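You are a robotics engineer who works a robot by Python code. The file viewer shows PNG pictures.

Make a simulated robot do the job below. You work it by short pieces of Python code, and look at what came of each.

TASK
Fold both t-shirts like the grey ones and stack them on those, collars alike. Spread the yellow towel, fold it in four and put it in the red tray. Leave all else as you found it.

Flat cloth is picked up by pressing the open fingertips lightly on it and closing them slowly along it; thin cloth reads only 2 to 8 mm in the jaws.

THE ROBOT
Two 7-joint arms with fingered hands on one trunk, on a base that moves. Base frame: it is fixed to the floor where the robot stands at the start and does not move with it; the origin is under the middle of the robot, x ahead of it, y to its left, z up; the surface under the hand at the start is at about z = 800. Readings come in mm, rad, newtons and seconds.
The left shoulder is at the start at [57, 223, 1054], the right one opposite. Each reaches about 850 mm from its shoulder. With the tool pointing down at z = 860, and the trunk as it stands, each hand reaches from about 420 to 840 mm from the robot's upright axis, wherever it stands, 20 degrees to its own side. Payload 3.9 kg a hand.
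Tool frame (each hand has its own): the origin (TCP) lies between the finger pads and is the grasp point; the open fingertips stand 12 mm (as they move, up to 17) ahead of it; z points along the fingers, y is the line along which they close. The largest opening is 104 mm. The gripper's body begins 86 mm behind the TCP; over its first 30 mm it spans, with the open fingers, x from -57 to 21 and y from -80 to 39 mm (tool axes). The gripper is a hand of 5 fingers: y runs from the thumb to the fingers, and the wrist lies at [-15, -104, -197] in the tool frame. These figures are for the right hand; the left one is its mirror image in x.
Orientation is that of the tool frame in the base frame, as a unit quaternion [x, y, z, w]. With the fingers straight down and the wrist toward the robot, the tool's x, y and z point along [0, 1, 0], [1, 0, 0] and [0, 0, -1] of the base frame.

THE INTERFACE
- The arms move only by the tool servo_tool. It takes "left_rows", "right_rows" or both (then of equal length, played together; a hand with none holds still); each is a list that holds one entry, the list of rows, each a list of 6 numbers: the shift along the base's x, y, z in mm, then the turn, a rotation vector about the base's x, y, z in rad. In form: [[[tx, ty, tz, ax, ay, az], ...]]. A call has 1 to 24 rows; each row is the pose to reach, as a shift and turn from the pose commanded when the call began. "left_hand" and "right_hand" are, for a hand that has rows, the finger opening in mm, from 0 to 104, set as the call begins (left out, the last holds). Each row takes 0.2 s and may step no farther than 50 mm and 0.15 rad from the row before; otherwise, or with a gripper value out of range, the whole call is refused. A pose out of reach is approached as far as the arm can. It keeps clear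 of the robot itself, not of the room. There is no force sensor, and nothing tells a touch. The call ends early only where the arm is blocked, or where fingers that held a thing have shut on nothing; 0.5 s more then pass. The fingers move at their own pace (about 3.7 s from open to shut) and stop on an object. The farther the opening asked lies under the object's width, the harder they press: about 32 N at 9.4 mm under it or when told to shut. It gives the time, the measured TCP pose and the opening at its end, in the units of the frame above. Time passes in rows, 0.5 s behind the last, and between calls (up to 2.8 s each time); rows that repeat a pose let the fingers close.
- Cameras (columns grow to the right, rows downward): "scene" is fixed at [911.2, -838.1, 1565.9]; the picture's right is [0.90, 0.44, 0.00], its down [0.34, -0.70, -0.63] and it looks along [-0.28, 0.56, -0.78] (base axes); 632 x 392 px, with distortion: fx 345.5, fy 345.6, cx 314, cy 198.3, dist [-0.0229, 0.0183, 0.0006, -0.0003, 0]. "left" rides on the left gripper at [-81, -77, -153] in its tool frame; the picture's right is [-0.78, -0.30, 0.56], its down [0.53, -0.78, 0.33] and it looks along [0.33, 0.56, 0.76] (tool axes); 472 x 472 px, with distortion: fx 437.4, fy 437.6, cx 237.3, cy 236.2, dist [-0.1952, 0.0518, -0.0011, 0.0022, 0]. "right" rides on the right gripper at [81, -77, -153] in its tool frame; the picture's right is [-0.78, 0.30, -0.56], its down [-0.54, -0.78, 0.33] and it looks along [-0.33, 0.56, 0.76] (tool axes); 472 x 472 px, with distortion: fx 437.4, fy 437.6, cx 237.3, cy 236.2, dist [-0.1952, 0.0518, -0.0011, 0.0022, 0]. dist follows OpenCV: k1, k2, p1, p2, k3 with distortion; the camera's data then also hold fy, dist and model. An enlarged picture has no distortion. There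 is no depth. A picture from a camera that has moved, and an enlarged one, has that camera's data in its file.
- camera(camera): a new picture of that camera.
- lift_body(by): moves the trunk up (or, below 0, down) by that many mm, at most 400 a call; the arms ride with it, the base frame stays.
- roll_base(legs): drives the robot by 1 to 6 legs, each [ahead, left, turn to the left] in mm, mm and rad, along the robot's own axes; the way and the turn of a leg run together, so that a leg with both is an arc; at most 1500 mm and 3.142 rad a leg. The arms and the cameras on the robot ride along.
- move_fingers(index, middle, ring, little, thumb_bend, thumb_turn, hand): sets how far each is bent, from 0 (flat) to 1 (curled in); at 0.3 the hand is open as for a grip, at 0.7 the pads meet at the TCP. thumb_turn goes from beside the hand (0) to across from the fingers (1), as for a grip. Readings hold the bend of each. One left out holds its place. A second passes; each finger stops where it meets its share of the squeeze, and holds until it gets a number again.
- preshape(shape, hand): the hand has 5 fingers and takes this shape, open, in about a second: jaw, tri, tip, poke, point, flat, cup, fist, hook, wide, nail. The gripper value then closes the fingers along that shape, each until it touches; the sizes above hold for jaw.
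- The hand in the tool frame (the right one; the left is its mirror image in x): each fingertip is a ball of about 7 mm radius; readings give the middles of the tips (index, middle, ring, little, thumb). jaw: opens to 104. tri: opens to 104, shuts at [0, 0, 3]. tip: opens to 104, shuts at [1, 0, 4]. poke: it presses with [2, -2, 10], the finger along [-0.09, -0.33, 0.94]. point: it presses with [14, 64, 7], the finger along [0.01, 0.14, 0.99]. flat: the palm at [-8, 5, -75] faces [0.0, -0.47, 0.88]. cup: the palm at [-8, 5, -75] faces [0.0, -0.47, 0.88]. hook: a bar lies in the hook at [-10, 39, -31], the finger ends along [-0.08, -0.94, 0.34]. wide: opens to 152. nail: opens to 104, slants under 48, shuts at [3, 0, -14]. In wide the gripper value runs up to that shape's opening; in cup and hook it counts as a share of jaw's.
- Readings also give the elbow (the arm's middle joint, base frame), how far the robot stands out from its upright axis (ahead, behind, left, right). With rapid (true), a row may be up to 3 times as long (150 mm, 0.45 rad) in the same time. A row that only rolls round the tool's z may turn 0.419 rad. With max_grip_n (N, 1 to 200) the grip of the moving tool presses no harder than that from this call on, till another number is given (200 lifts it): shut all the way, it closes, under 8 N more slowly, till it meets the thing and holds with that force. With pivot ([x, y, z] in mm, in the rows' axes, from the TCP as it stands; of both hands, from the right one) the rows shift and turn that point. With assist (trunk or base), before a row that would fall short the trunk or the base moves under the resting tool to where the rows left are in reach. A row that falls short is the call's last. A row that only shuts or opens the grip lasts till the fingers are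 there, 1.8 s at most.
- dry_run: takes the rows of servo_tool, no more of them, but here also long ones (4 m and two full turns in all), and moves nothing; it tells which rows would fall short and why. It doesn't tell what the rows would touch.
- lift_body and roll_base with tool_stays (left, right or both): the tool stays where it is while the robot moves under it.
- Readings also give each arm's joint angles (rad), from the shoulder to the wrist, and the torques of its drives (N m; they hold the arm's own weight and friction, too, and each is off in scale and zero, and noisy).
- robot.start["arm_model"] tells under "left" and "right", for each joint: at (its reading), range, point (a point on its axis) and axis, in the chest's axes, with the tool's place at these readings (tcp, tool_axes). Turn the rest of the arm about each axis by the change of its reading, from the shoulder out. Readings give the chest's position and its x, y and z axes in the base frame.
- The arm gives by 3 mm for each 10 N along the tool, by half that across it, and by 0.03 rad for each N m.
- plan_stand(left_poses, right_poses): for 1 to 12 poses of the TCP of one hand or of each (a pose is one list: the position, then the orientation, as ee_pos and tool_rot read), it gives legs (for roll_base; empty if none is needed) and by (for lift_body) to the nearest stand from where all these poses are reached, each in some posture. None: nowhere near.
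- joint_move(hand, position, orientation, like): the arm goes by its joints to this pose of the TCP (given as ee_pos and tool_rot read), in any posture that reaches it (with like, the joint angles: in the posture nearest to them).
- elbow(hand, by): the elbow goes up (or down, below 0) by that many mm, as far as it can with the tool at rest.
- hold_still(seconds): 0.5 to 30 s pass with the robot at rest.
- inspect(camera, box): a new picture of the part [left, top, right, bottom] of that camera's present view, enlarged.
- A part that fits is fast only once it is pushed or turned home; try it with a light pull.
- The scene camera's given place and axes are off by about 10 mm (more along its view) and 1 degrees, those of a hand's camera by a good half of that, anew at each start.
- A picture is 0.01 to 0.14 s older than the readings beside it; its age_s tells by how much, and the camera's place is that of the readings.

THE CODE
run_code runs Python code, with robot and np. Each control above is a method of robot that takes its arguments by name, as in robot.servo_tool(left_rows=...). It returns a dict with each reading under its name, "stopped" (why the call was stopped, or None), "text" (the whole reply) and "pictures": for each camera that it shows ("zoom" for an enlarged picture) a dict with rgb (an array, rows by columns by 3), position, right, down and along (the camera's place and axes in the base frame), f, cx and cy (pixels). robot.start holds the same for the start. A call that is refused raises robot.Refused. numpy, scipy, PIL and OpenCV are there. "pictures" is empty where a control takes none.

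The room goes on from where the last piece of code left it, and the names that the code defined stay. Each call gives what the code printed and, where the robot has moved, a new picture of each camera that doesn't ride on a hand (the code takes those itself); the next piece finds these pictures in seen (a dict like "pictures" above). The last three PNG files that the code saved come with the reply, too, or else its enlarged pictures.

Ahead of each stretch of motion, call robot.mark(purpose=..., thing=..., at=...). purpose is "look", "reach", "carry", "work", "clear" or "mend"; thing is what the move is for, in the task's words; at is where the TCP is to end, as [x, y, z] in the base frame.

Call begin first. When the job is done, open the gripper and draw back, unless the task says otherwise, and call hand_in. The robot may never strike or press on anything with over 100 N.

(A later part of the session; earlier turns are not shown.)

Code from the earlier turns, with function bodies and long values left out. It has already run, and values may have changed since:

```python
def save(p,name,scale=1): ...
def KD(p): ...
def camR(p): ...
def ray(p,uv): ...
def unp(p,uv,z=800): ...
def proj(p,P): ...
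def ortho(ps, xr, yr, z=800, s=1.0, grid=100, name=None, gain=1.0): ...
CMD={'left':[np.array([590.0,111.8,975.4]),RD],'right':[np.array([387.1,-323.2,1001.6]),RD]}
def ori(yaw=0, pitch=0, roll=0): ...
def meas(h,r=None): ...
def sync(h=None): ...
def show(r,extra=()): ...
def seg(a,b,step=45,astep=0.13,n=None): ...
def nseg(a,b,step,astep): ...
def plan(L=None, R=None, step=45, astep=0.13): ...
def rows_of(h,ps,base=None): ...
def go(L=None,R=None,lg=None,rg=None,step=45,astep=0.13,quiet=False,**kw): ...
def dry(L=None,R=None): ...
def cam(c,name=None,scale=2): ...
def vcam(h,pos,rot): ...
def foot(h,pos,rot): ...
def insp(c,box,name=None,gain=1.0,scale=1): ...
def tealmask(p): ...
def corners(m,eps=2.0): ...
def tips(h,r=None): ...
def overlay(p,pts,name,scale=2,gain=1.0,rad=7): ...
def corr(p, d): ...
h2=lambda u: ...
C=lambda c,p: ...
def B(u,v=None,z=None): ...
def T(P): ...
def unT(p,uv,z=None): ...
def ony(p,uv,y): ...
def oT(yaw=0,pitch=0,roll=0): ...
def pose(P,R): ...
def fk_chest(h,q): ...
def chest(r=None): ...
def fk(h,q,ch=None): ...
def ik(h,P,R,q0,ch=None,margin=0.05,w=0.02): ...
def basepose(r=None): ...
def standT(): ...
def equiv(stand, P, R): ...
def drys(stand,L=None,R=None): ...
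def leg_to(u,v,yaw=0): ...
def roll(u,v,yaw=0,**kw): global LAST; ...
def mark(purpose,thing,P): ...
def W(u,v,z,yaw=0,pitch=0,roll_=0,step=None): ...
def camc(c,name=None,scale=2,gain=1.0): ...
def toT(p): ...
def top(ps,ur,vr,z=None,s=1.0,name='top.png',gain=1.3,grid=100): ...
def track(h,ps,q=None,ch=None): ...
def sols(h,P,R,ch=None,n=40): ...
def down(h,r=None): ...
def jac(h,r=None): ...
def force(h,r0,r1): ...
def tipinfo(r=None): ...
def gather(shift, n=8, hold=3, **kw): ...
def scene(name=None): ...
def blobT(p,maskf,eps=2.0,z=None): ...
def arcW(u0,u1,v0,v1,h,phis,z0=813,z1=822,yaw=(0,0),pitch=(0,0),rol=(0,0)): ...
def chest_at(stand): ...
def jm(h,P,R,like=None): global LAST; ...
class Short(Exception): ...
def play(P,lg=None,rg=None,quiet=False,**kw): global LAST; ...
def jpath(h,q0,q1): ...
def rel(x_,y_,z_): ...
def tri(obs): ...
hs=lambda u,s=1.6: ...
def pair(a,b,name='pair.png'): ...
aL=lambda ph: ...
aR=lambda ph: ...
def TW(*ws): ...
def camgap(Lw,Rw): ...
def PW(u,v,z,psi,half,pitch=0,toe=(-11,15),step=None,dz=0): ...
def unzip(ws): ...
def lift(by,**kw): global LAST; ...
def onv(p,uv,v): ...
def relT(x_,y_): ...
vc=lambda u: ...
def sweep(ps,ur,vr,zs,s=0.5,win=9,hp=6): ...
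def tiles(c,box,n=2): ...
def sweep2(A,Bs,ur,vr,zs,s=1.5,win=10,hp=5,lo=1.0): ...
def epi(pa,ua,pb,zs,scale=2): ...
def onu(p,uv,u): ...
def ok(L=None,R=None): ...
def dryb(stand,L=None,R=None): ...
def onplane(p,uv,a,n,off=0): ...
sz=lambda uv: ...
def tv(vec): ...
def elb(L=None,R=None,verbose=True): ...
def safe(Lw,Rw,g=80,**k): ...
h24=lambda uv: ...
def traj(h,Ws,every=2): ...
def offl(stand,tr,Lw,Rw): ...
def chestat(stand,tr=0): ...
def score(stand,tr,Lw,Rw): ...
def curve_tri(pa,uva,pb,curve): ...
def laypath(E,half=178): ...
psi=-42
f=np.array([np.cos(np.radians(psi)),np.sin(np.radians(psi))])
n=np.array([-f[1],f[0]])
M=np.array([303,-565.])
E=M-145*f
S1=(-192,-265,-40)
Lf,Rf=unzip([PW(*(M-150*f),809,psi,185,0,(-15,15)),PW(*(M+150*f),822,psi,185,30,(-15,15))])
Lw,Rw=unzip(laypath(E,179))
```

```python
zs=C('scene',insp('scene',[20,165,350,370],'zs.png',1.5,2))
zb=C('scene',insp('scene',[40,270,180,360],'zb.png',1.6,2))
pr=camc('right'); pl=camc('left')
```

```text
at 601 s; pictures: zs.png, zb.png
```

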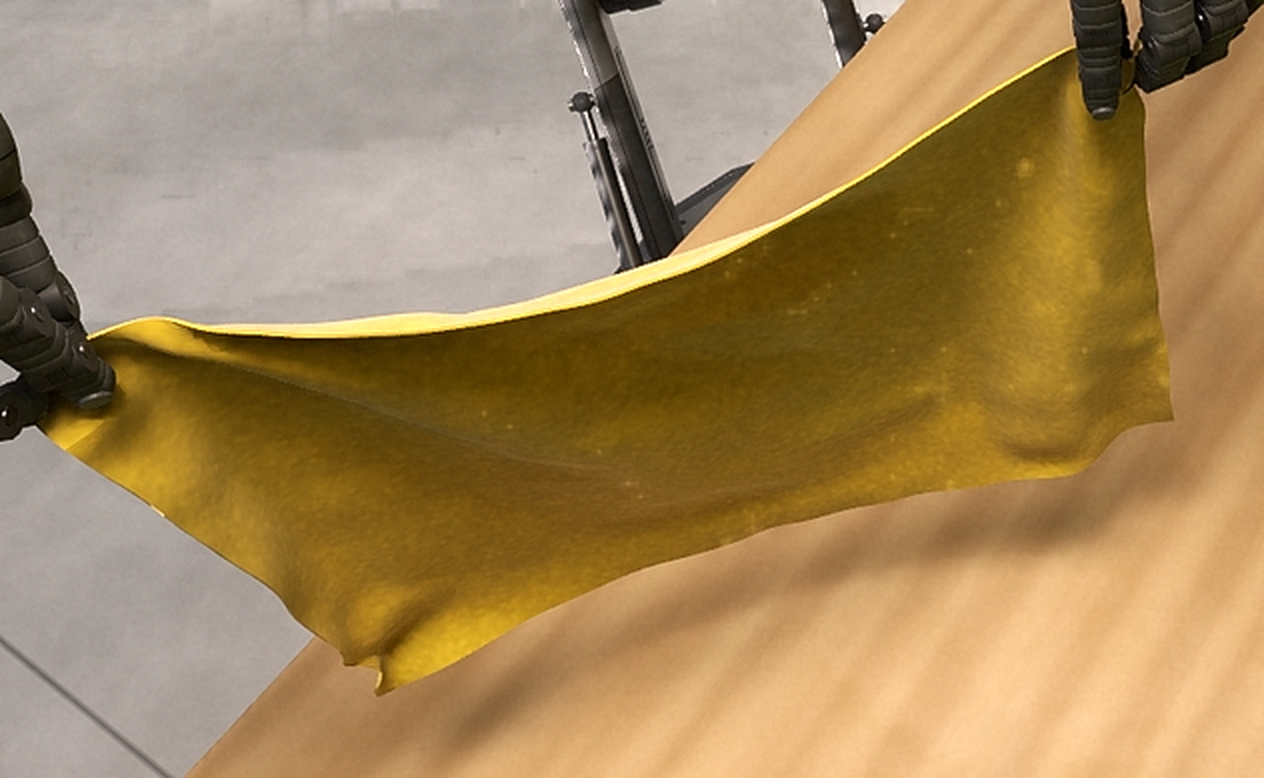

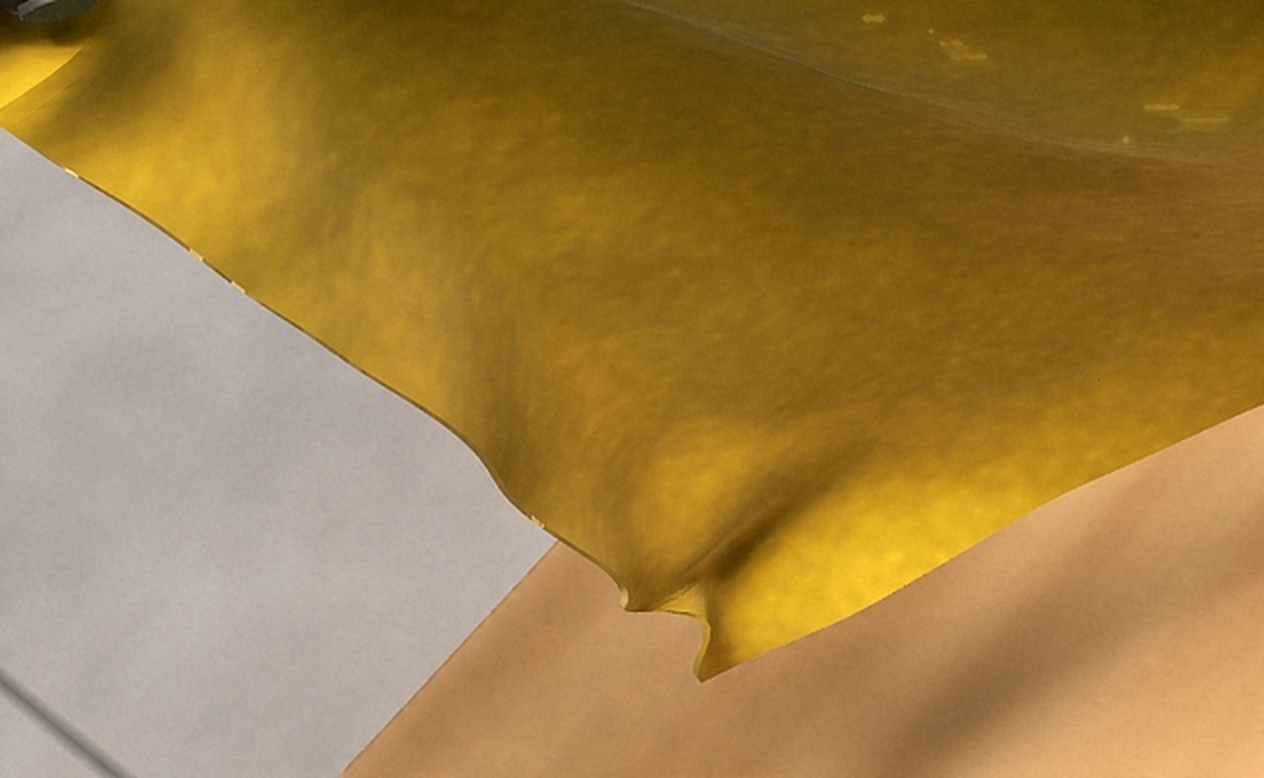

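```python
Lw,Rw=unzip(laypath(E,179))
P0=plan(Lw[:1],Rw[:1],step=32); play(P0,quiet=True) if False else None
go(L=Lw,R=Rw,step=28)
ps=scene(); pl=camc('left','pl.png',gain=1.3); pr=camc('right','pr.png',gain=1.3)
zs=C('scene',insp('scene',[110,170,430,391],'zs.png',1.3,2))
tipinfo()
```

```text
t=612.2 stopped=None
 left pos [707.6, -353.2, 824.8] gap 0.0  elbow [468.0, 80.0, 980.0] err [ 0.6 -0.4  0.8]
 right pos [452.5, -604.8, 824.3] gap 0.0  elbow [150.0, -704.0, 1082.0] err [ 0.2 -0.4  0.3]
 base [205.8, -256.0, -0.765] chest [187.7, -237.1, 1234.0] trunk [-348.0, 43.0]
left tcp [ 315.6 -335.3  824.8] tips z [817.3 814.6 816.8 828.6 817.6] bend [0.65, 0.72, 0.72, 0.72, 0.7, 1.0] gap 0.0 tq [4.25, 6.98, 4.11, 5.09, -0.42, 0.69, -0.06]
right tcp [  75.7 -601.4  824.3] tips z [815.2 814.5 816.2 828.2 811.5] bend [0.7, 0.72, 0.72, 0.72, 0.72, 1.0] gap 0.0 tq [11.1, -1.07, 3.79, 2.25, -0.87, -0.84, 0.0]
at 612 s; pictures: scene, pl.png, pr.png, zs.png
```

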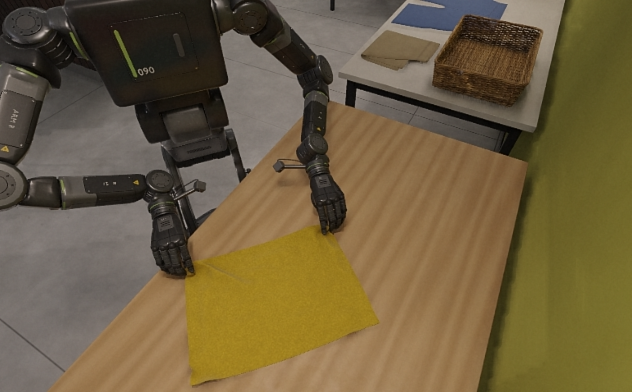

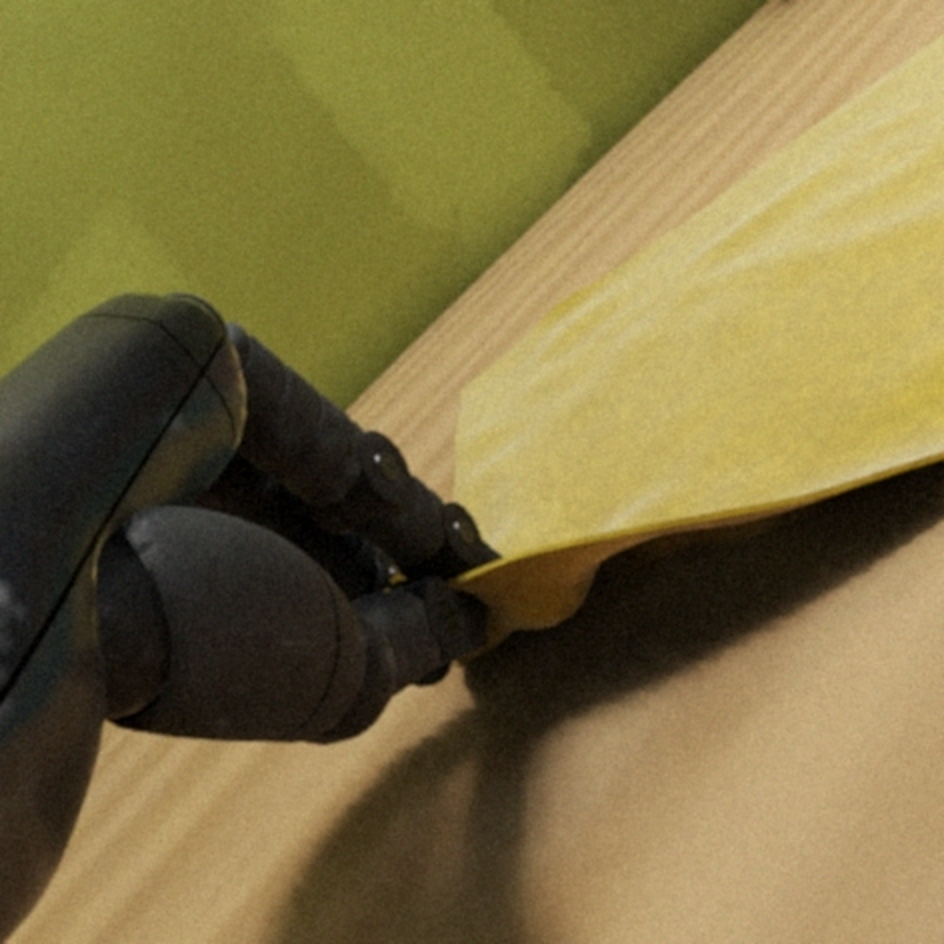

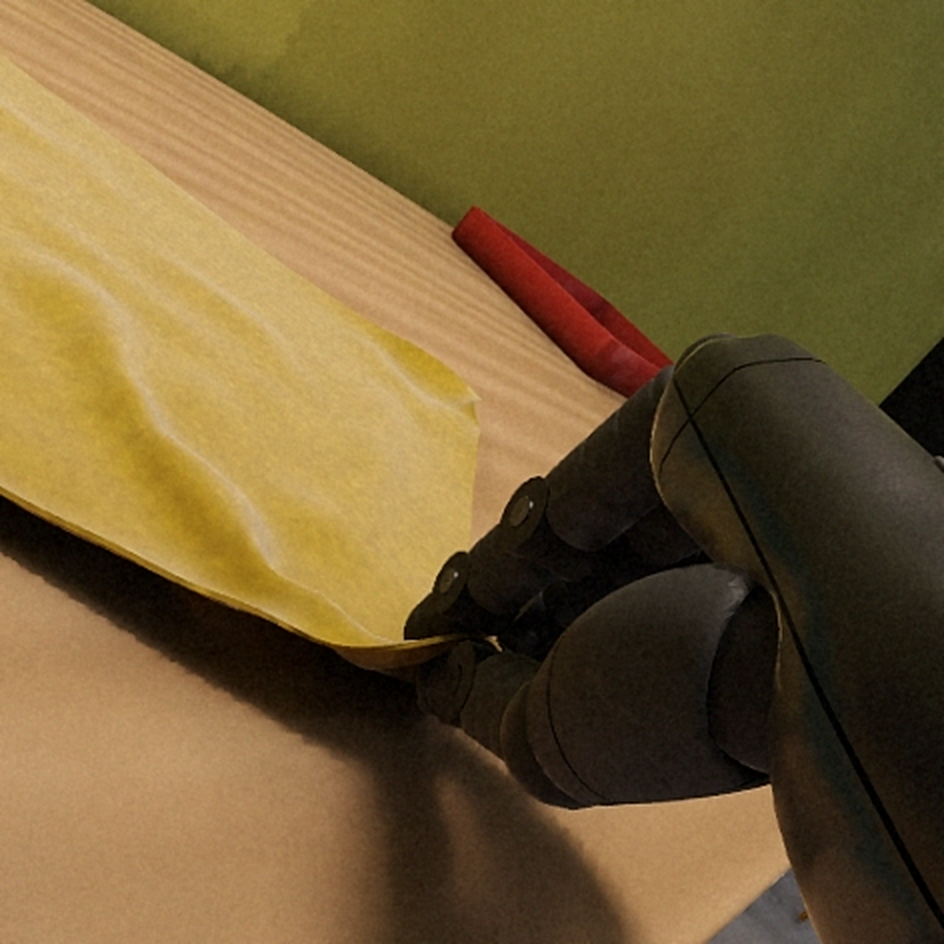

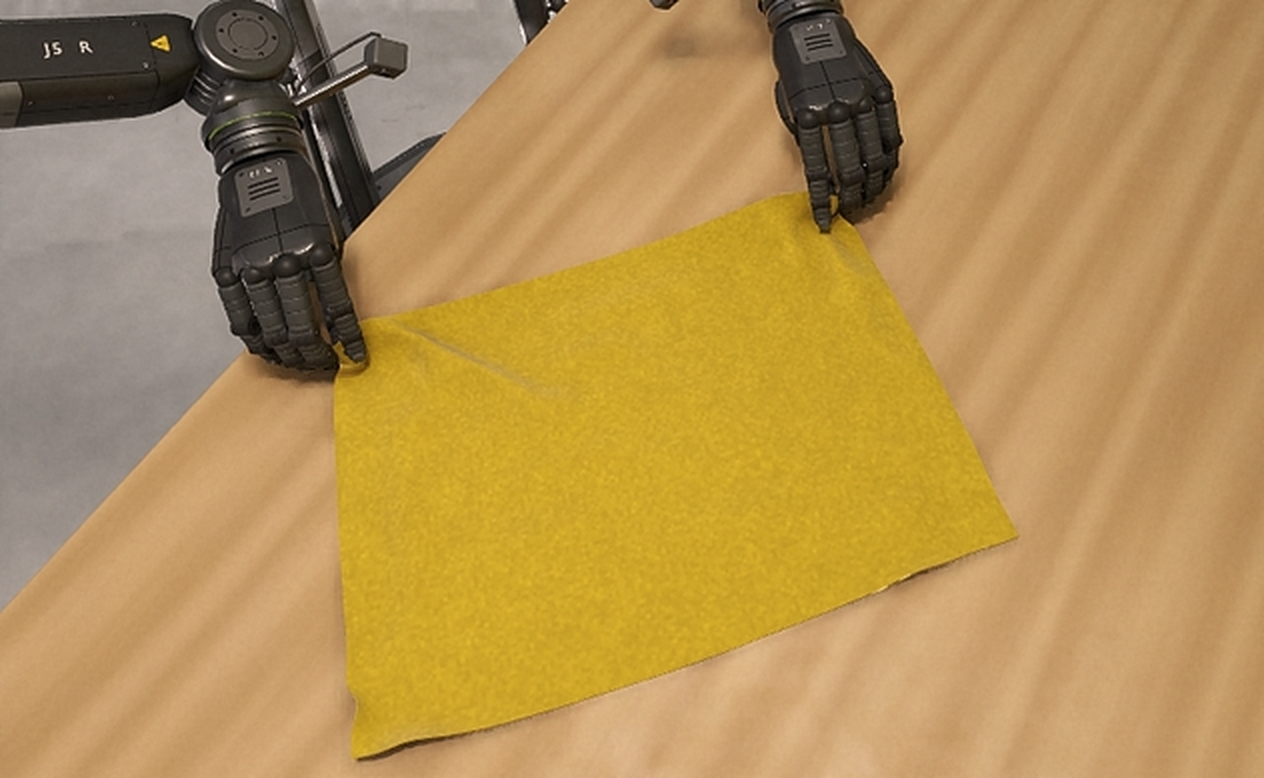

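```python
top([zs],(0,620),(-900,-250),s=1.4,grid=50)
def fn(X): X=np.ravel(X)[:2]; return np.array([(X-M)@f,(X-M)@n]).round(1)
for nm,uv in [('B',(356,758)),('C',(1018,537)),('farmid',(700,660)),('rightmid',(342,550)),('leftmid',(935,370)),('nearmid',(580,268))]:
    X=unT(zs,h2(uv),802); print(nm,np.ravel(X).round(),fn(X))
print([fn(T(CMD[h][0])) for h in CMD])
```

```text
B [ 247. -793.  802.] [ 110.6 -206.6]
C [ 532. -492.  802.] [121.5 207.9]
farmid [ 393. -652.  802.] [125.2  -4.8]
rightmid [ 158. -706.  802.] [ -13.6 -201.8]
leftmid [ 437. -410.  802.] [ -3.6 204.9]
nearmid [ 170. -461.  802.] [-168.5  -11.4]
[array([-145.,  179.]), array([-145., -179.])]
at 612 s; pictures: top.png
```

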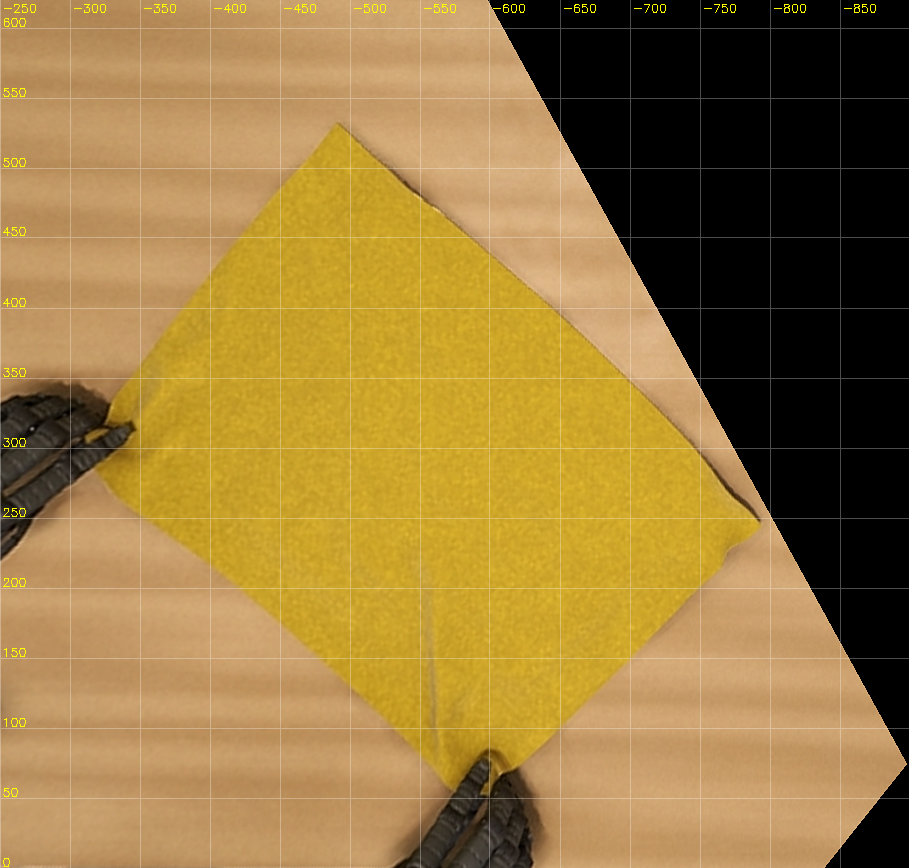

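```python
def FW(a,b,z,yaw=0,pitch=0,rl=0,step=None):
    X=M+a*f+b*n; return W(X[0],X[1],z,psi+yaw,pitch,rl,step)
for tr in (170,120,80,40):
    Lf=[FW(-155,190,809,-20,0),FW(105,190,822,-10,30)]; Rf=[FW(-155,-190,809,20,0),FW(105,-190,822,10,30)]
    print(tr,score(S1,tr,Lf,Rf))
Lw=[FW(-185,183,832,-4,35,step=14),FW(-185,188,870,-10,22,step=25),FW(-160,190,965,-20,3)]
Rw=[FW(-185,-183,832,4,35),FW(-185,-188,870,10,22),FW(-160,-190,965,20,3)]
print(safe(Lw,Rw))
```

```text
170 (np.float64(0.37), 1014)
120 (np.float64(0.4), 978)
80 (np.float64(0.3), 951)
40 (np.float64(0.21), 923)
True
at 612 s; pictures: scene
```

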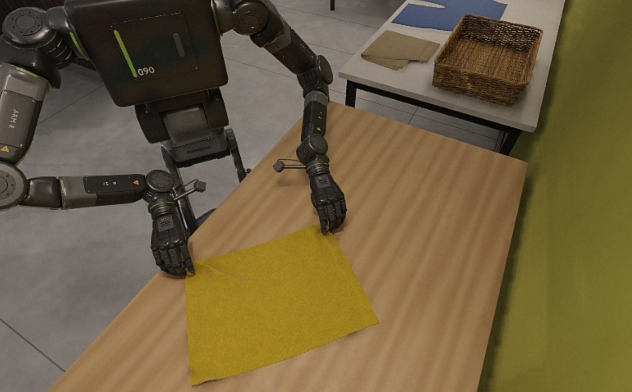

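```python
Lw=[FW(-188,183,833,-4,35,step=14),FW(-188,188,862,-10,22,step=25),FW(-172,190,885,-20,3)]
Rw=[FW(-188,-183,833,4,35),FW(-188,-188,862,10,22),FW(-172,-190,885,20,3)]
if safe(Lw,Rw):
    mark('clear','yellow towel, spread',(*(M-172*f),885))
    play({h:[tuple(CMD[h])]*6 for h in CMD},lg=38,rg=38,quiet=True)
    go(L=Lw,R=Rw)
    ps=scene(); pl=camc('left','pl.png',gain=1.3); pr=camc('right','pr.png',gain=1.3)
    zs=C('scene',insp('scene',[110,170,430,391],'zs.png',1.3,2))
```

```text
t=617.5 stopped=None
 left pos [696.6, -326.3, 885.4] gap 38.5  elbow [620.0, 80.0, 1128.0] err [ 0.7 -0.4  0.4]
 right pos [425.4, -592.8, 884.4] gap 36.7  elbow [103.0, -748.0, 1179.0] err [-0.1  0.1 -0.6]
 base [205.8, -256.0, -0.765] chest [188.1, -237.4, 1234.2] trunk [-348.0, 43.0]
at 618 s; pictures: scene, pl.png, pr.png, zs.png
```

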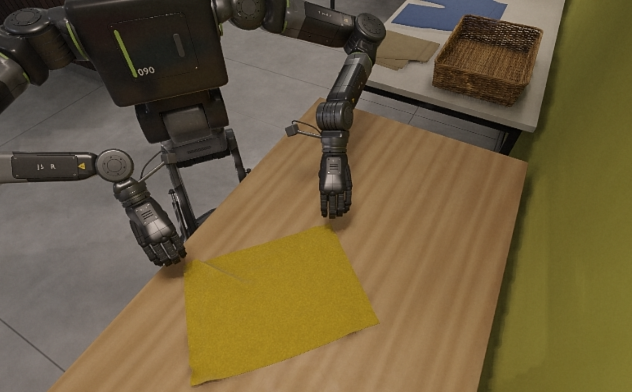

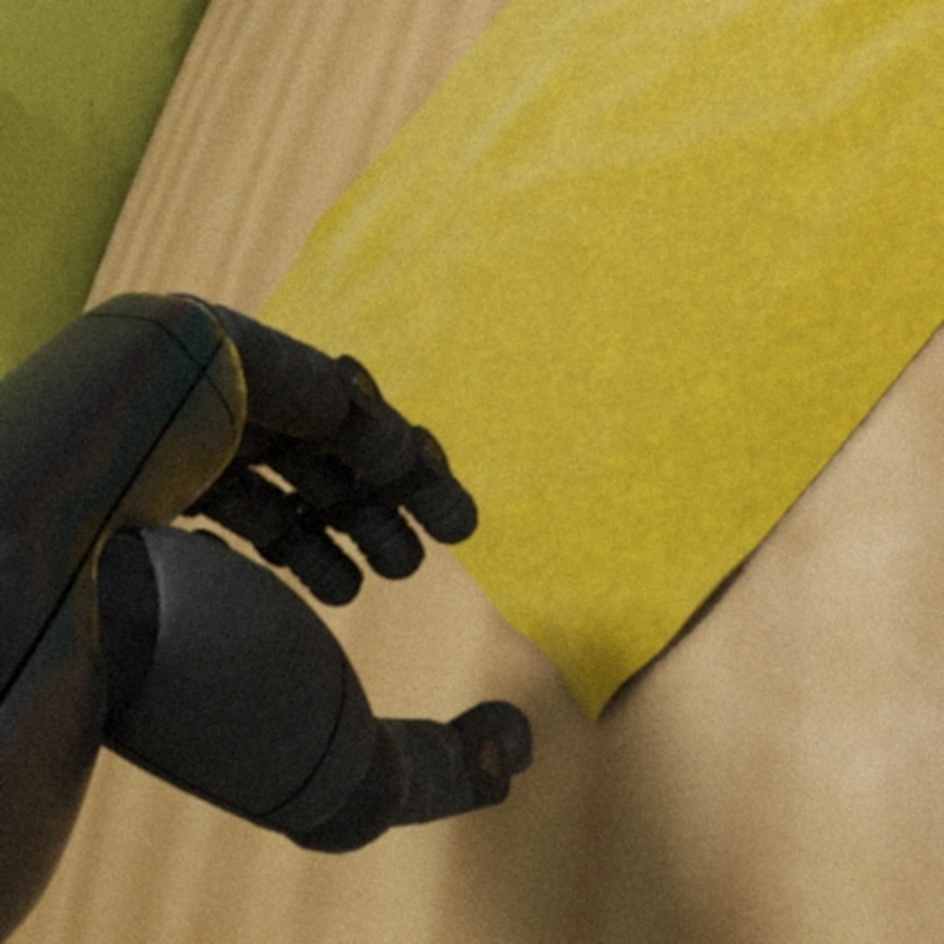

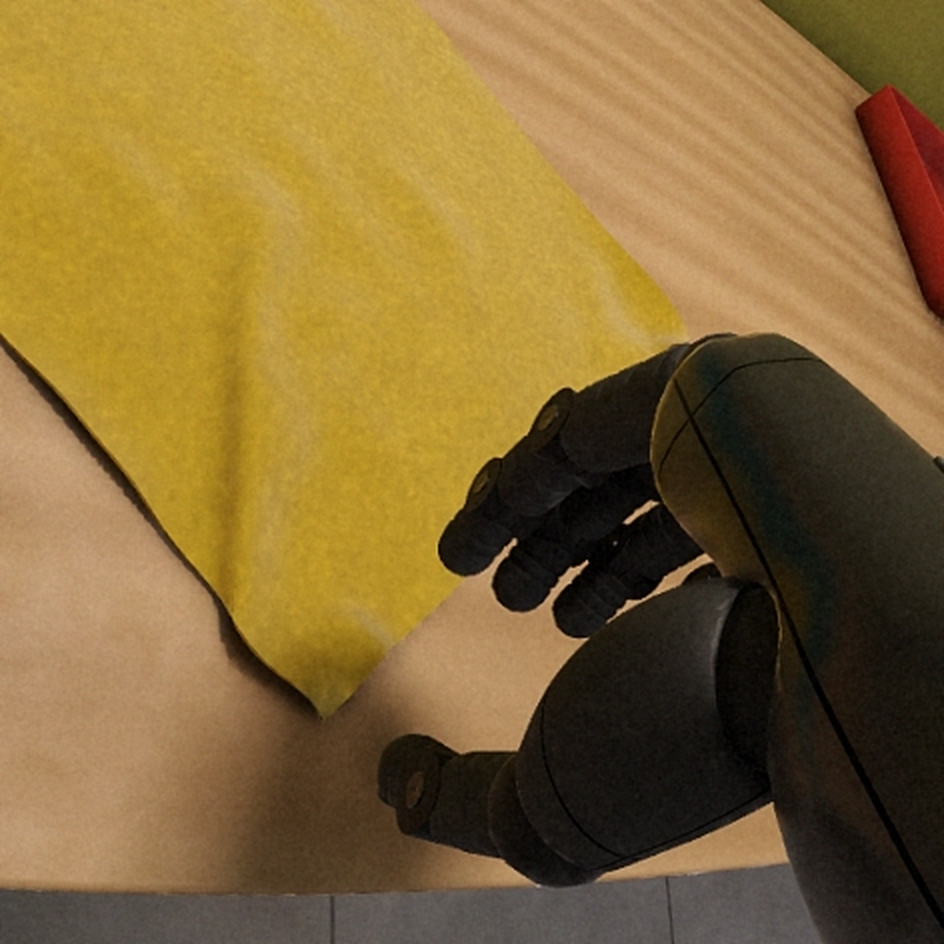

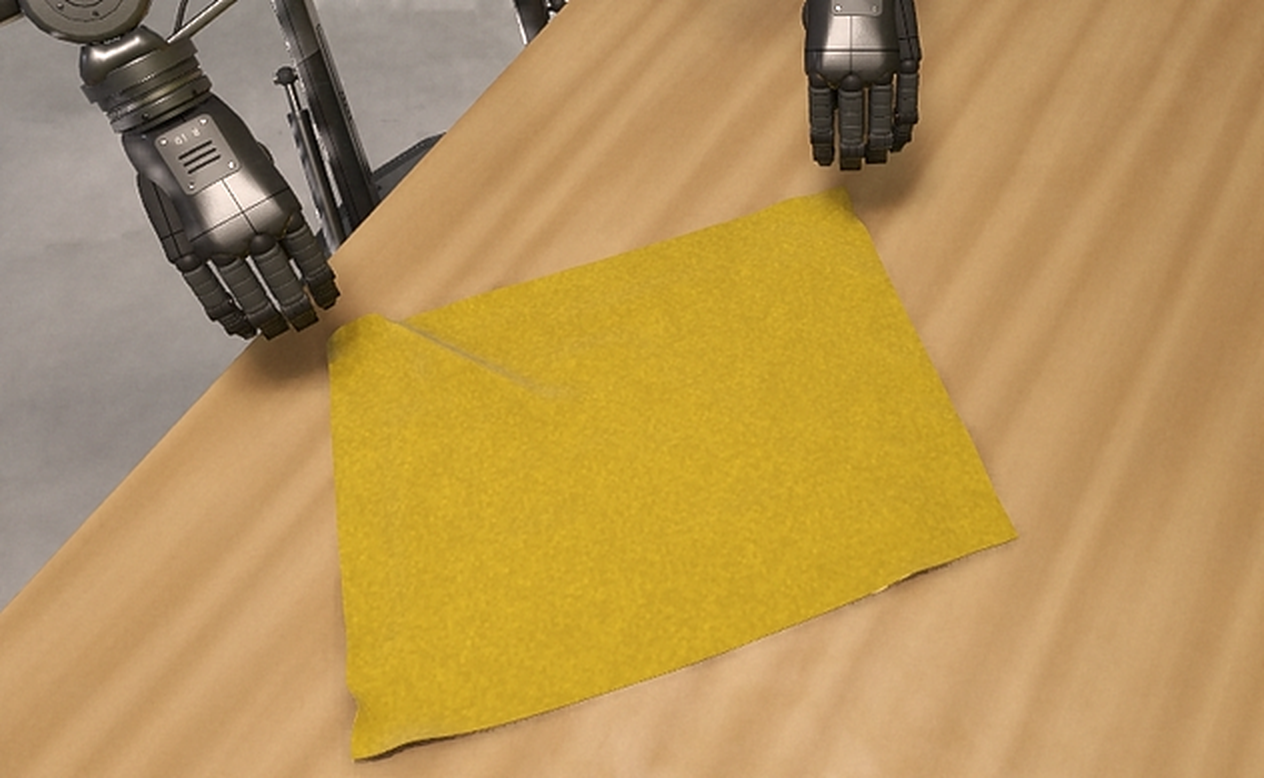

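```python
D3=tri([(pl,h2((598,720))),(zs,h2((843,187)))]); A3=tri([(pr,h2((324,720))),(zs,h2((328,334)))])
print(D3,fn(D3[0]),A3,fn(A3[0]))
print('D',fn(unT(pl,h2((598,720)),803)),'A',fn(unT(pr,h2((324,720)),803)))
for uv in [(700,612),(944,325),(540,650),(460,560)]: print('L',fn(unT(pl,h2(uv),803)))
for uv in [(230,620),(0,335),(440,600)]: print('R',fn(unT(pr,h2(uv),803)))
for nm,uv in [('B',(356,760)),('C',(1018,537)),('farmid',(700,660)),('nearmid',(580,268))]: print(nm,fn(unT(zs,h2(uv),802)))
print('far edge by hand cams',fn(unT(pl,h2((500,10)),802)),fn(unT(pl,h2((270,295)),802)),fn(unT(pr,h2((420,5)),802)),fn(unT(pr,h2((590,215)),802)))
tipinfo()
```

```text
(array([ 309.5, -301.8,  803.4]), [0.3, 0.3]) [-171.3  199.9] (array([  45.1, -594.8,  806.9]), [0.8, 0.8]) [-171.7 -194.7]
D [-171.   200.3] A [-169.9 -196.4]
L [-171.6  157.5]
L [-170.7   51.3]
L [-140.5  200.1]
L [-92.3 201.3]
R [-171. -156.]
R [-169.7  -49.4]
R [-109.1 -198.7]
B [ 111.6 -206.7]
C [121.5 207.9]
farmid [125.2  -4.8]
nearmid [-168.5  -11.4]
far edge by hand cams [130.1   0.1] [122.6 190.6] [123.6  16.5] [ 120.2 -125.2]
left tcp [ 303.1 -309.1  885.4] tips z [875.5 875.6 879.3 891.6 874.6] bend [0.55, 0.55, 0.55, 0.56, 0.54, 1.0] gap 38.5 tq [7.91, 9.39, 6.41, 2.26, -0.34, 0.83, -0.02]
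right tcp [  47.9 -591.   884.4] tips z [874.6 874.4 878.7 890.9 871.6] bend [0.55, 0.55, 0.56, 0.56, 0.57, 1.0] gap 36.7 tq [12.25, -1.03, 5.21, 1.57, -0.68, -0.14, -0.03]
at 618 s; pictures: none, as the robot has not moved
```

```python
Lw=[FW(-153,185,835,-20,0),FW(-153,185,809.5,-20,0,step=12)]
Rw=[FW(-153,-181,835,20,0),FW(-153,-181,810.5,20,0)]
if safe(Lw,Rw):
    mark('reach','yellow towel, near corners',(*(M-153*f),810))
    go(L=Lw,R=Rw,step=30,quiet=True); tipinfo()
    gather({'left':8,'right':8},n=7,hold=3)
    tipinfo()
    zl=C('left',insp('left',[140,210,320,390],'zl.png',1.5,2)); zr=C('right',insp('right',[130,230,310,410],'zr.png',1.5,2))
    zs=C('scene',insp('scene',[110,170,430,391],'zs.png',1.3,2))
```

```text
left tcp [ 313.8 -326.3  812.4] tips z [801.3 801.4 805.3 817.5 802.9] bend [0.55, 0.56, 0.55, 0.56, 0.54, 1.0] gap 38.5 tq [7.11, 7.68, 4.22, 1.23, -0.22, -0.04, -0.12]
right tcp [  68.7 -597.6  812.5] tips z [801.4 801.9 805.3 817.4 802.1] bend [0.55, 0.56, 0.56, 0.56, 0.57, 1.0] gap 36.7 tq [10.31, -0.59, 3.68, 1.1, -0.1, 0.02, -0.07]
t=621.5 stopped=None
 left pos [709.7, -351.1, 812.5] gap 0.0  elbow [616.0, 40.0, 1072.1] err [ 0.7 -0.9  3. ]
 right pos [452.5, -603.1, 812.5] gap 0.0  elbow [133.0, -734.0, 1145.0] err [-0.   0.4  2. ]
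 base [205.7, -255.9, -0.765] chest [187.2, -236.7, 1234.8] trunk [-348.0, 43.0]
left tcp [ 317.6 -333.1  812.5] tips z [800.7 802.7 805.6 817.3 802.7] bend [0.69, 0.71, 0.72, 0.72, 0.71, 1.0] gap 0.0 tq [7.08, 7.93, 4.2, 1.62, -0.17, 0.28, -0.09]
right tcp [  75.6 -599.7  812.5] tips z [800.6 801.6 805.2 819.3 801.2] bend [0.69, 0.71, 0.72, 0.72, 0.7, 1.0] gap 0.0 tq [11.17, 0.1, 3.85, 0.37, -0.34, -0.26, -0.05]
at 622 s; pictures: scene, zl.png, zr.png, zs.png
```

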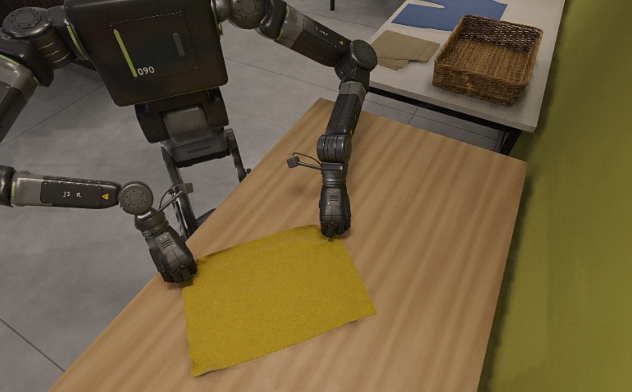

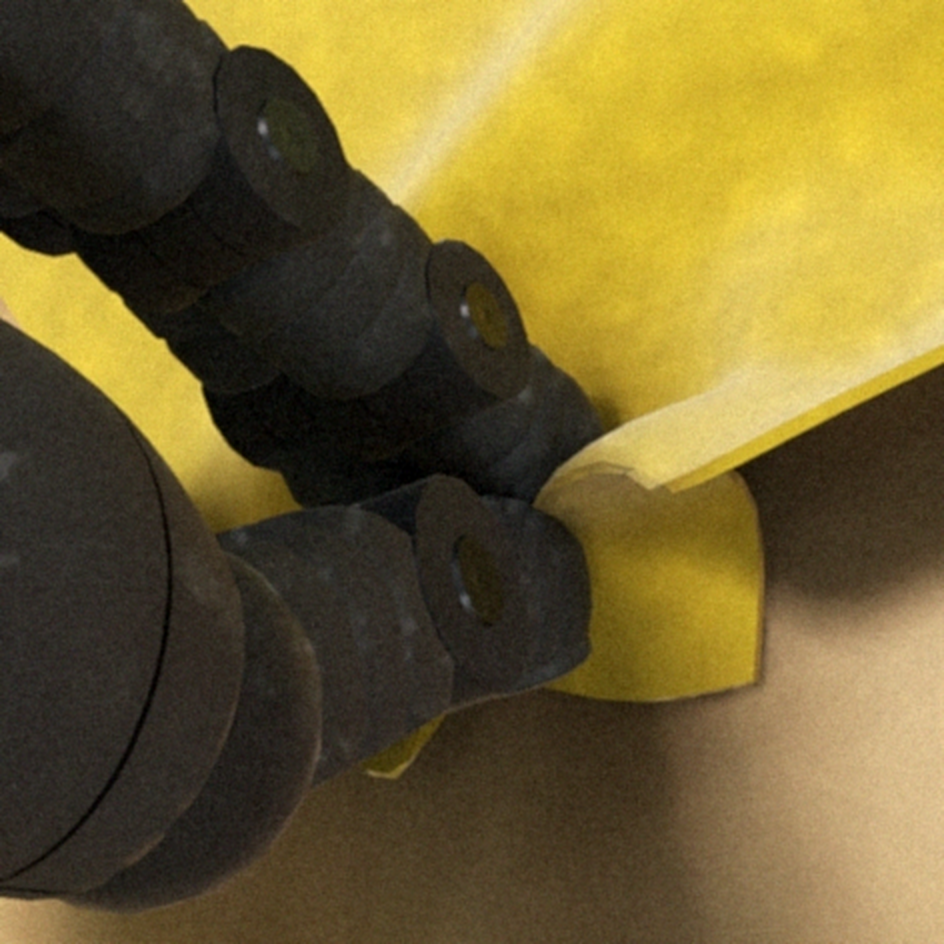

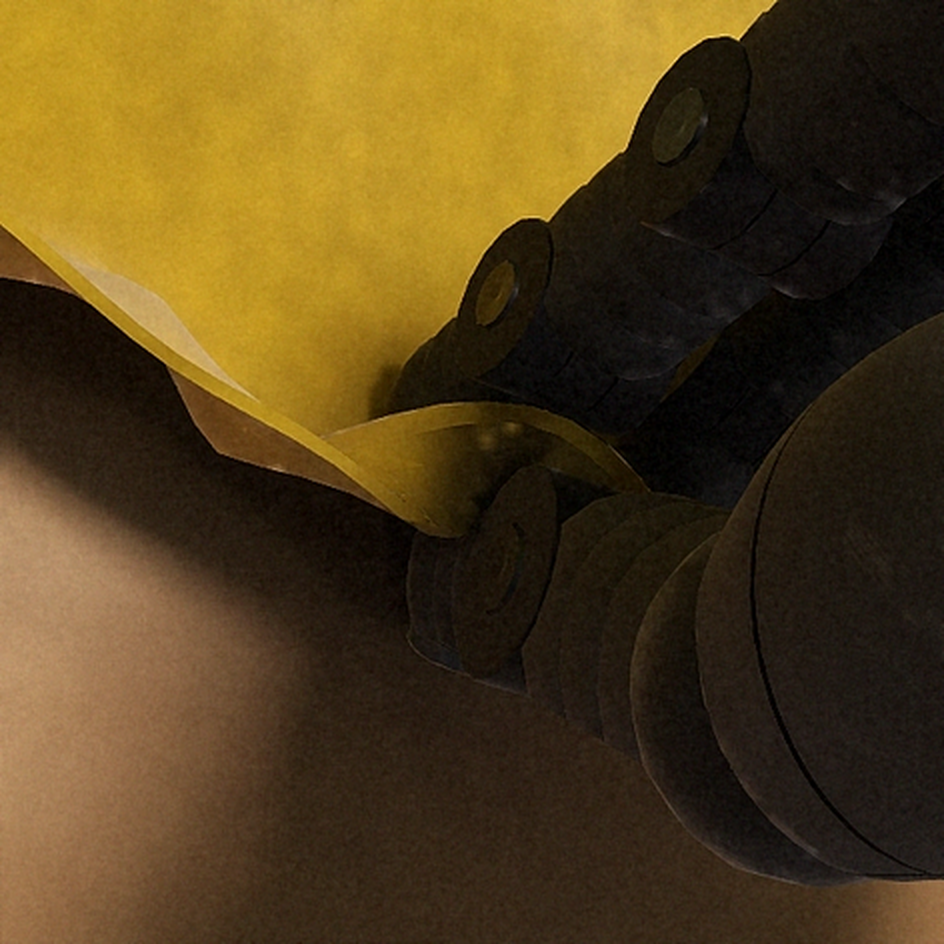

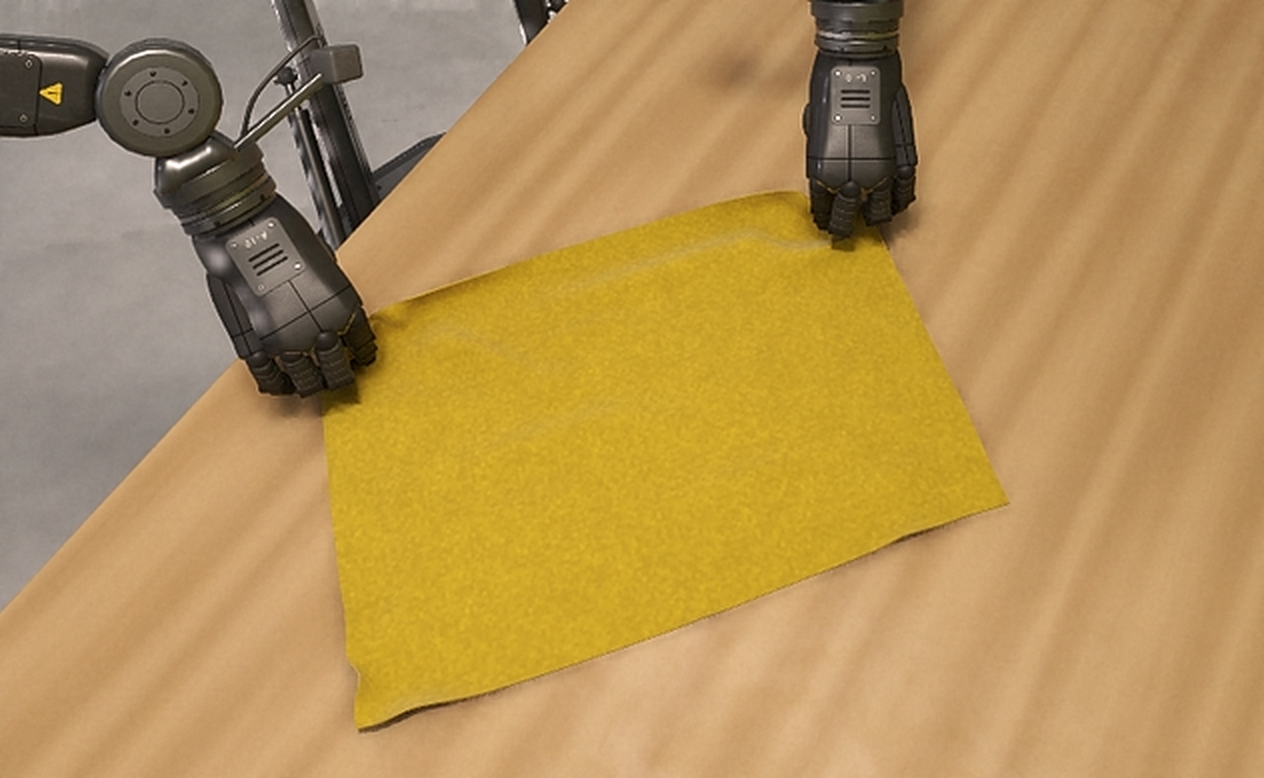

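```python
for nm,uv in [('B',(359,729)),('C',(1008,503)),('farmid',(700,618)),('far r',(480,697)),('far l',(880,549)),('left',(950,370)),('right',(335,530))]: print(nm,fn(unT(zs,h2(uv),802)))
print([fn(T(meas(h)[0])) for h in CMD])
print('left flap',fn(unT(zl,h2((762,684)),802)),fn(unT(zl,h2((398,777)),804)))
```

```text
B [  95.7 -203.3]
C [ 99.3 211.5]
farmid [101.9   2.1]
far r [ 101.9 -133.5]
far l [ 99.4 122. ]
left [ -0.1 214.8]
right [ -28.2 -204.7]
[array([-144.3,  182.1]), array([-145.8, -178. ])]
left flap [-170.1  173.5] [-151.4  202.8]
at 622 s; pictures: none, as the robot has not moved
```

```python
def farc(a0,a1,h,phis,z0,z1,b,yaw,pitch):
    out=[]
    for ph in phis:
        t=ph/180; c=(1-np.cos(np.radians(ph)))/2
        out.append(FW(a0+(a1-a0)*c,b[0]+(b[1]-b[0])*t,z0+(z1-z0)*t+h*np.sin(np.radians(ph)),yaw[0]+(yaw[1]-yaw[0])*t,pitch[0]+(pitch[1]-pitch[0])*t))
    return out
ph=[18,40,65,90,115,140,162,180]
Lw=farc(-145,58,88,ph,812,826,(183,188),(-20,-10),(0,-5))
Rw=farc(-146,58,88,ph,812,826,(-178,-180),(20,10),(0,-5))
if safe(Lw,Rw):
    mark('work','fold the yellow towel in half',(*(M+58*f),826))
    go(L=Lw,R=Rw,step=24)
    pl=camc('left','pl.png',gain=1.3); pr=camc('right','pr.png',gain=1.3)
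    zs=C('scene',insp('scene',[110,170,430,391],'zs.png',1.3,2))
```

```text
t=626.2 stopped=None
 left pos [856.5, -491.7, 826.4] gap 0.0  elbow [644.0, -163.0, 1063.0] err [ 0.4 -0.8  0.4]
 right pos [594.4, -750.0, 825.6] gap 0.0  elbow [236.0, -695.0, 1157.0] err [ 0.1 -0.5 -0.4]
 base [205.8, -256.0, -0.765] chest [190.0, -239.3, 1233.5] trunk [-348.0, 43.0]
at 626 s; pictures: scene, pl.png, pr.png, zs.png
```

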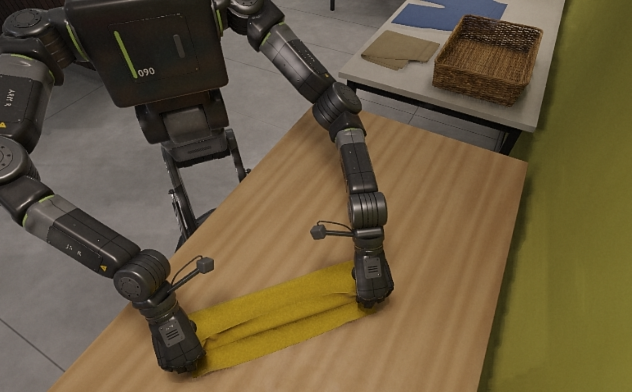

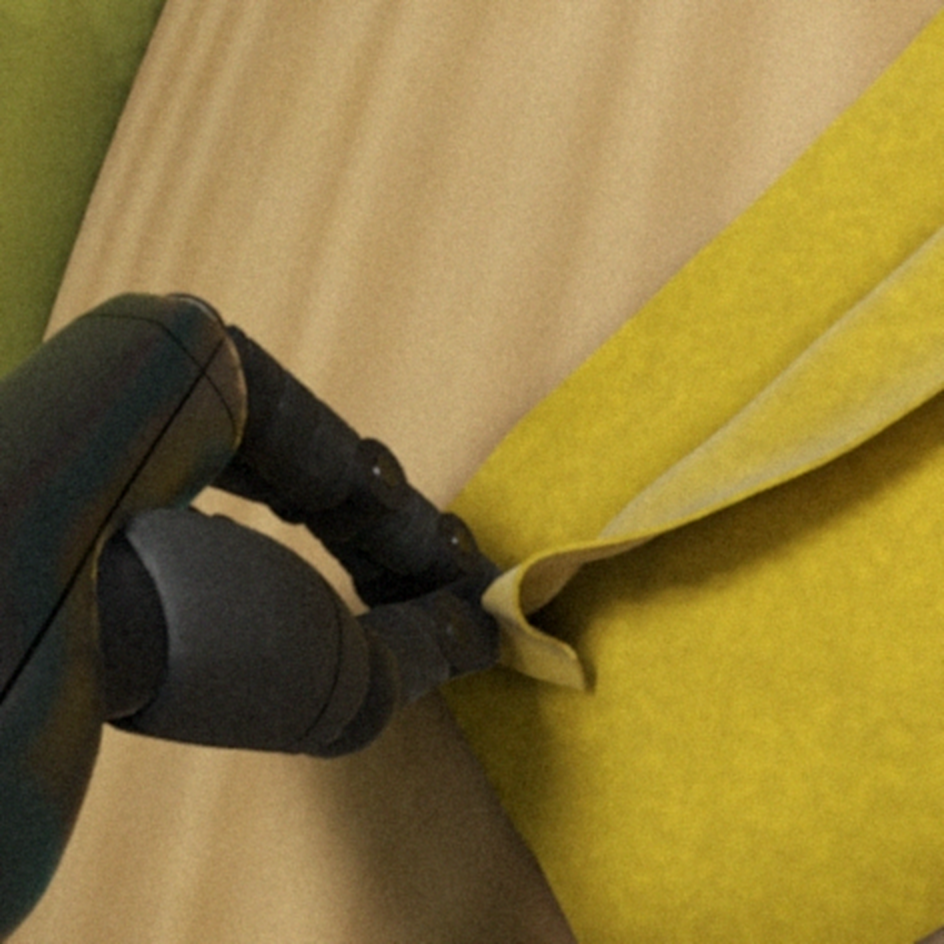

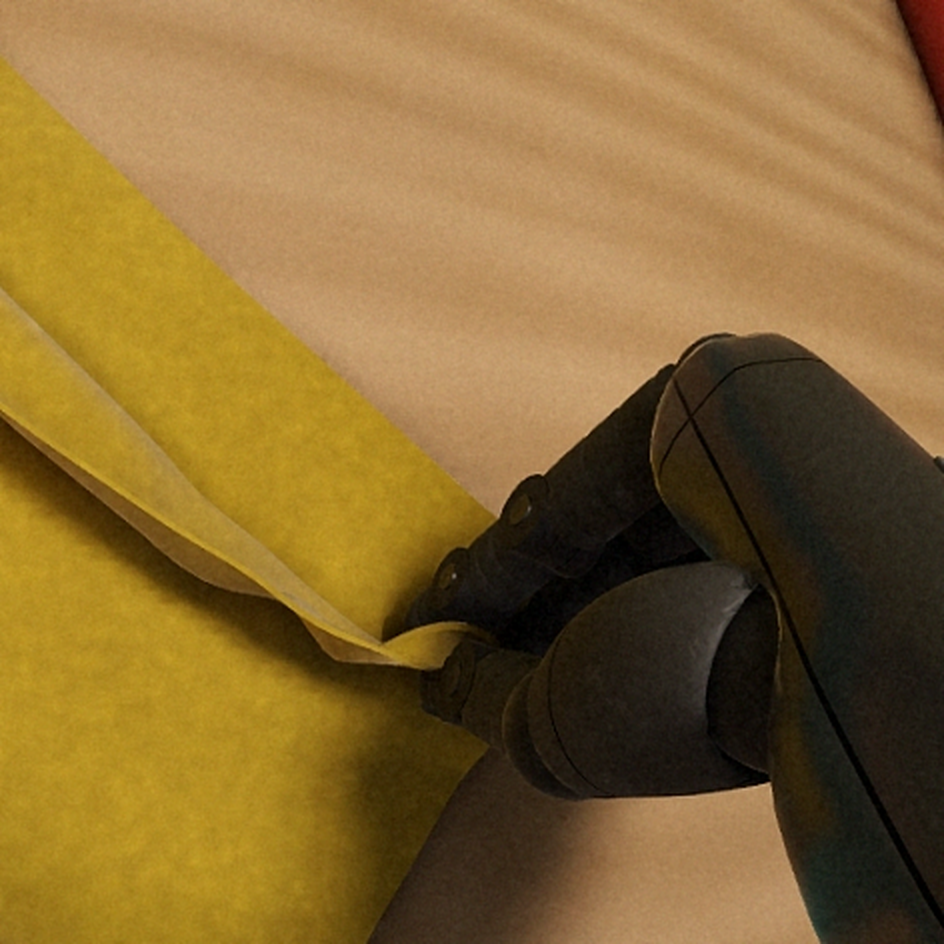

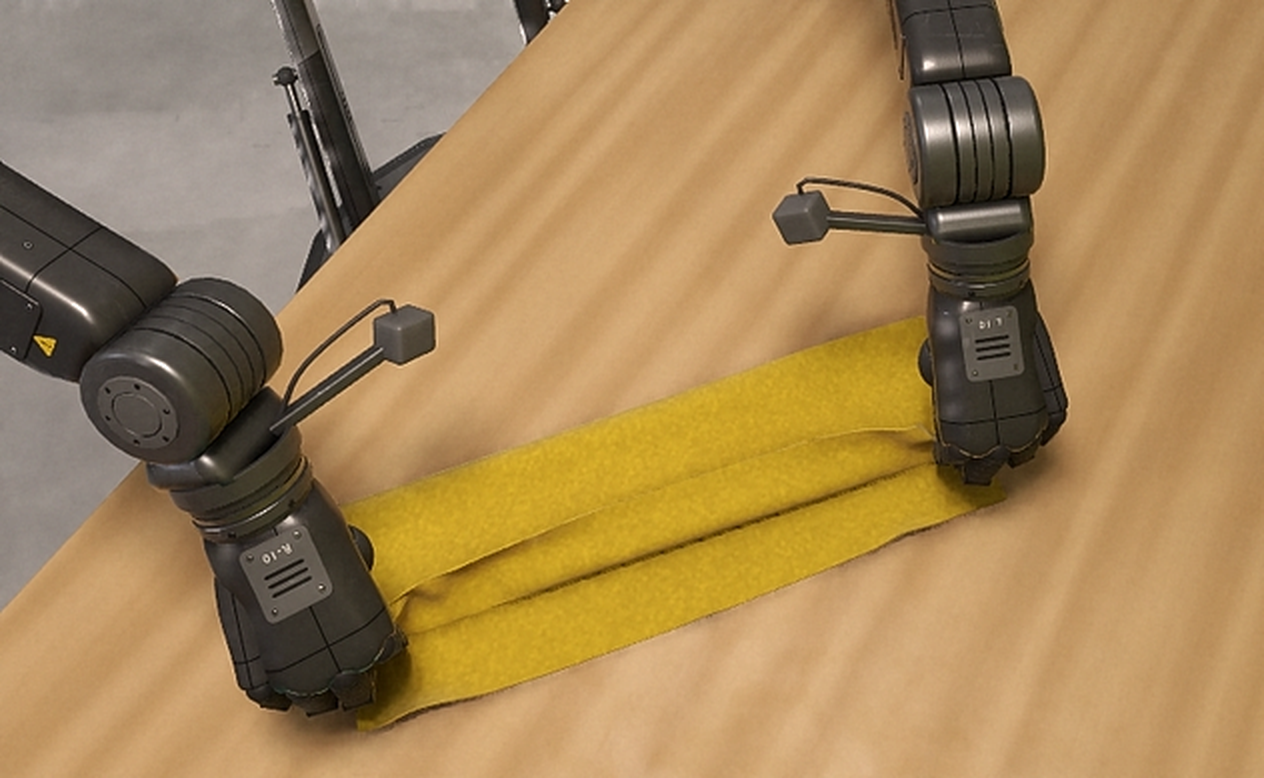

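```python
for uv in [(360,500),(500,455),(640,408),(780,358),(915,318)]: print('crease',fn(unT(zs,h2(uv),810)))
for uv in [(430,630),(600,570),(750,520),(920,468)]: print('bend',fn(unT(zs,h2(uv),808)))
for uv in [(420,712),(700,618),(980,510)]: print('far',fn(unT(zs,h2(uv),802)))
ce=[(430,580),(500,550),(600,512),(700,480),(790,445),(860,427),(925,428)]
for uv in [(700,520),(800,470),(940,392),(560,552)]:
    X=curve_tri(pl,uv,zs,ce); print('edge L',fn(X[0]),X)
for uv in [(0,412),(150,515),(280,600)]:
    X=curve_tri(pr,uv,zs,ce); print('edge R',fn(X[0]),X)
```

```text
crease [ -39.  -185.4]
crease [-39.1 -94. ]
crease [-40.7   2.3]
crease [-44.5 104.2]
crease [-42.3 205.5]
bend [  56.3 -154.8]
bend [ 55.5 -48.9]
bend [56.5 49.3]
bend [ 60.8 165.5]
far [  98.3 -168.3]
far [101.9   2.1]
far [ 97.5 192.4]
edge L [ 34.6 131.8] (array([ 416.9, -490.2,  840.7]), [0.4, 0.4])
edge L [ 31.1 112.5] (array([ 401.4, -502.2,  835.8]), [0.8, 0.8])
edge L [26.9 86.9] (array([ 381.1, -518.4,  830.8]), [0.1, 0.1])
edge L [ 44.7 152.9] (array([ 438.5, -481.3,  846.4]), [0.6, 0.6])
edge R [ 30.1 -79.5] (array([ 272.2, -644.2,  830. ]), [0.9, 0.9])
edge R [  33.4 -110.9] (array([ 253.6, -669.8,  832.9]), [0.2, 0.2])
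edge R [  36.6 -138.7] (array([ 237.4, -692.6,  835.2]), [0.9, 0.9])
at 626 s; pictures: none, as the robot has not moved
```

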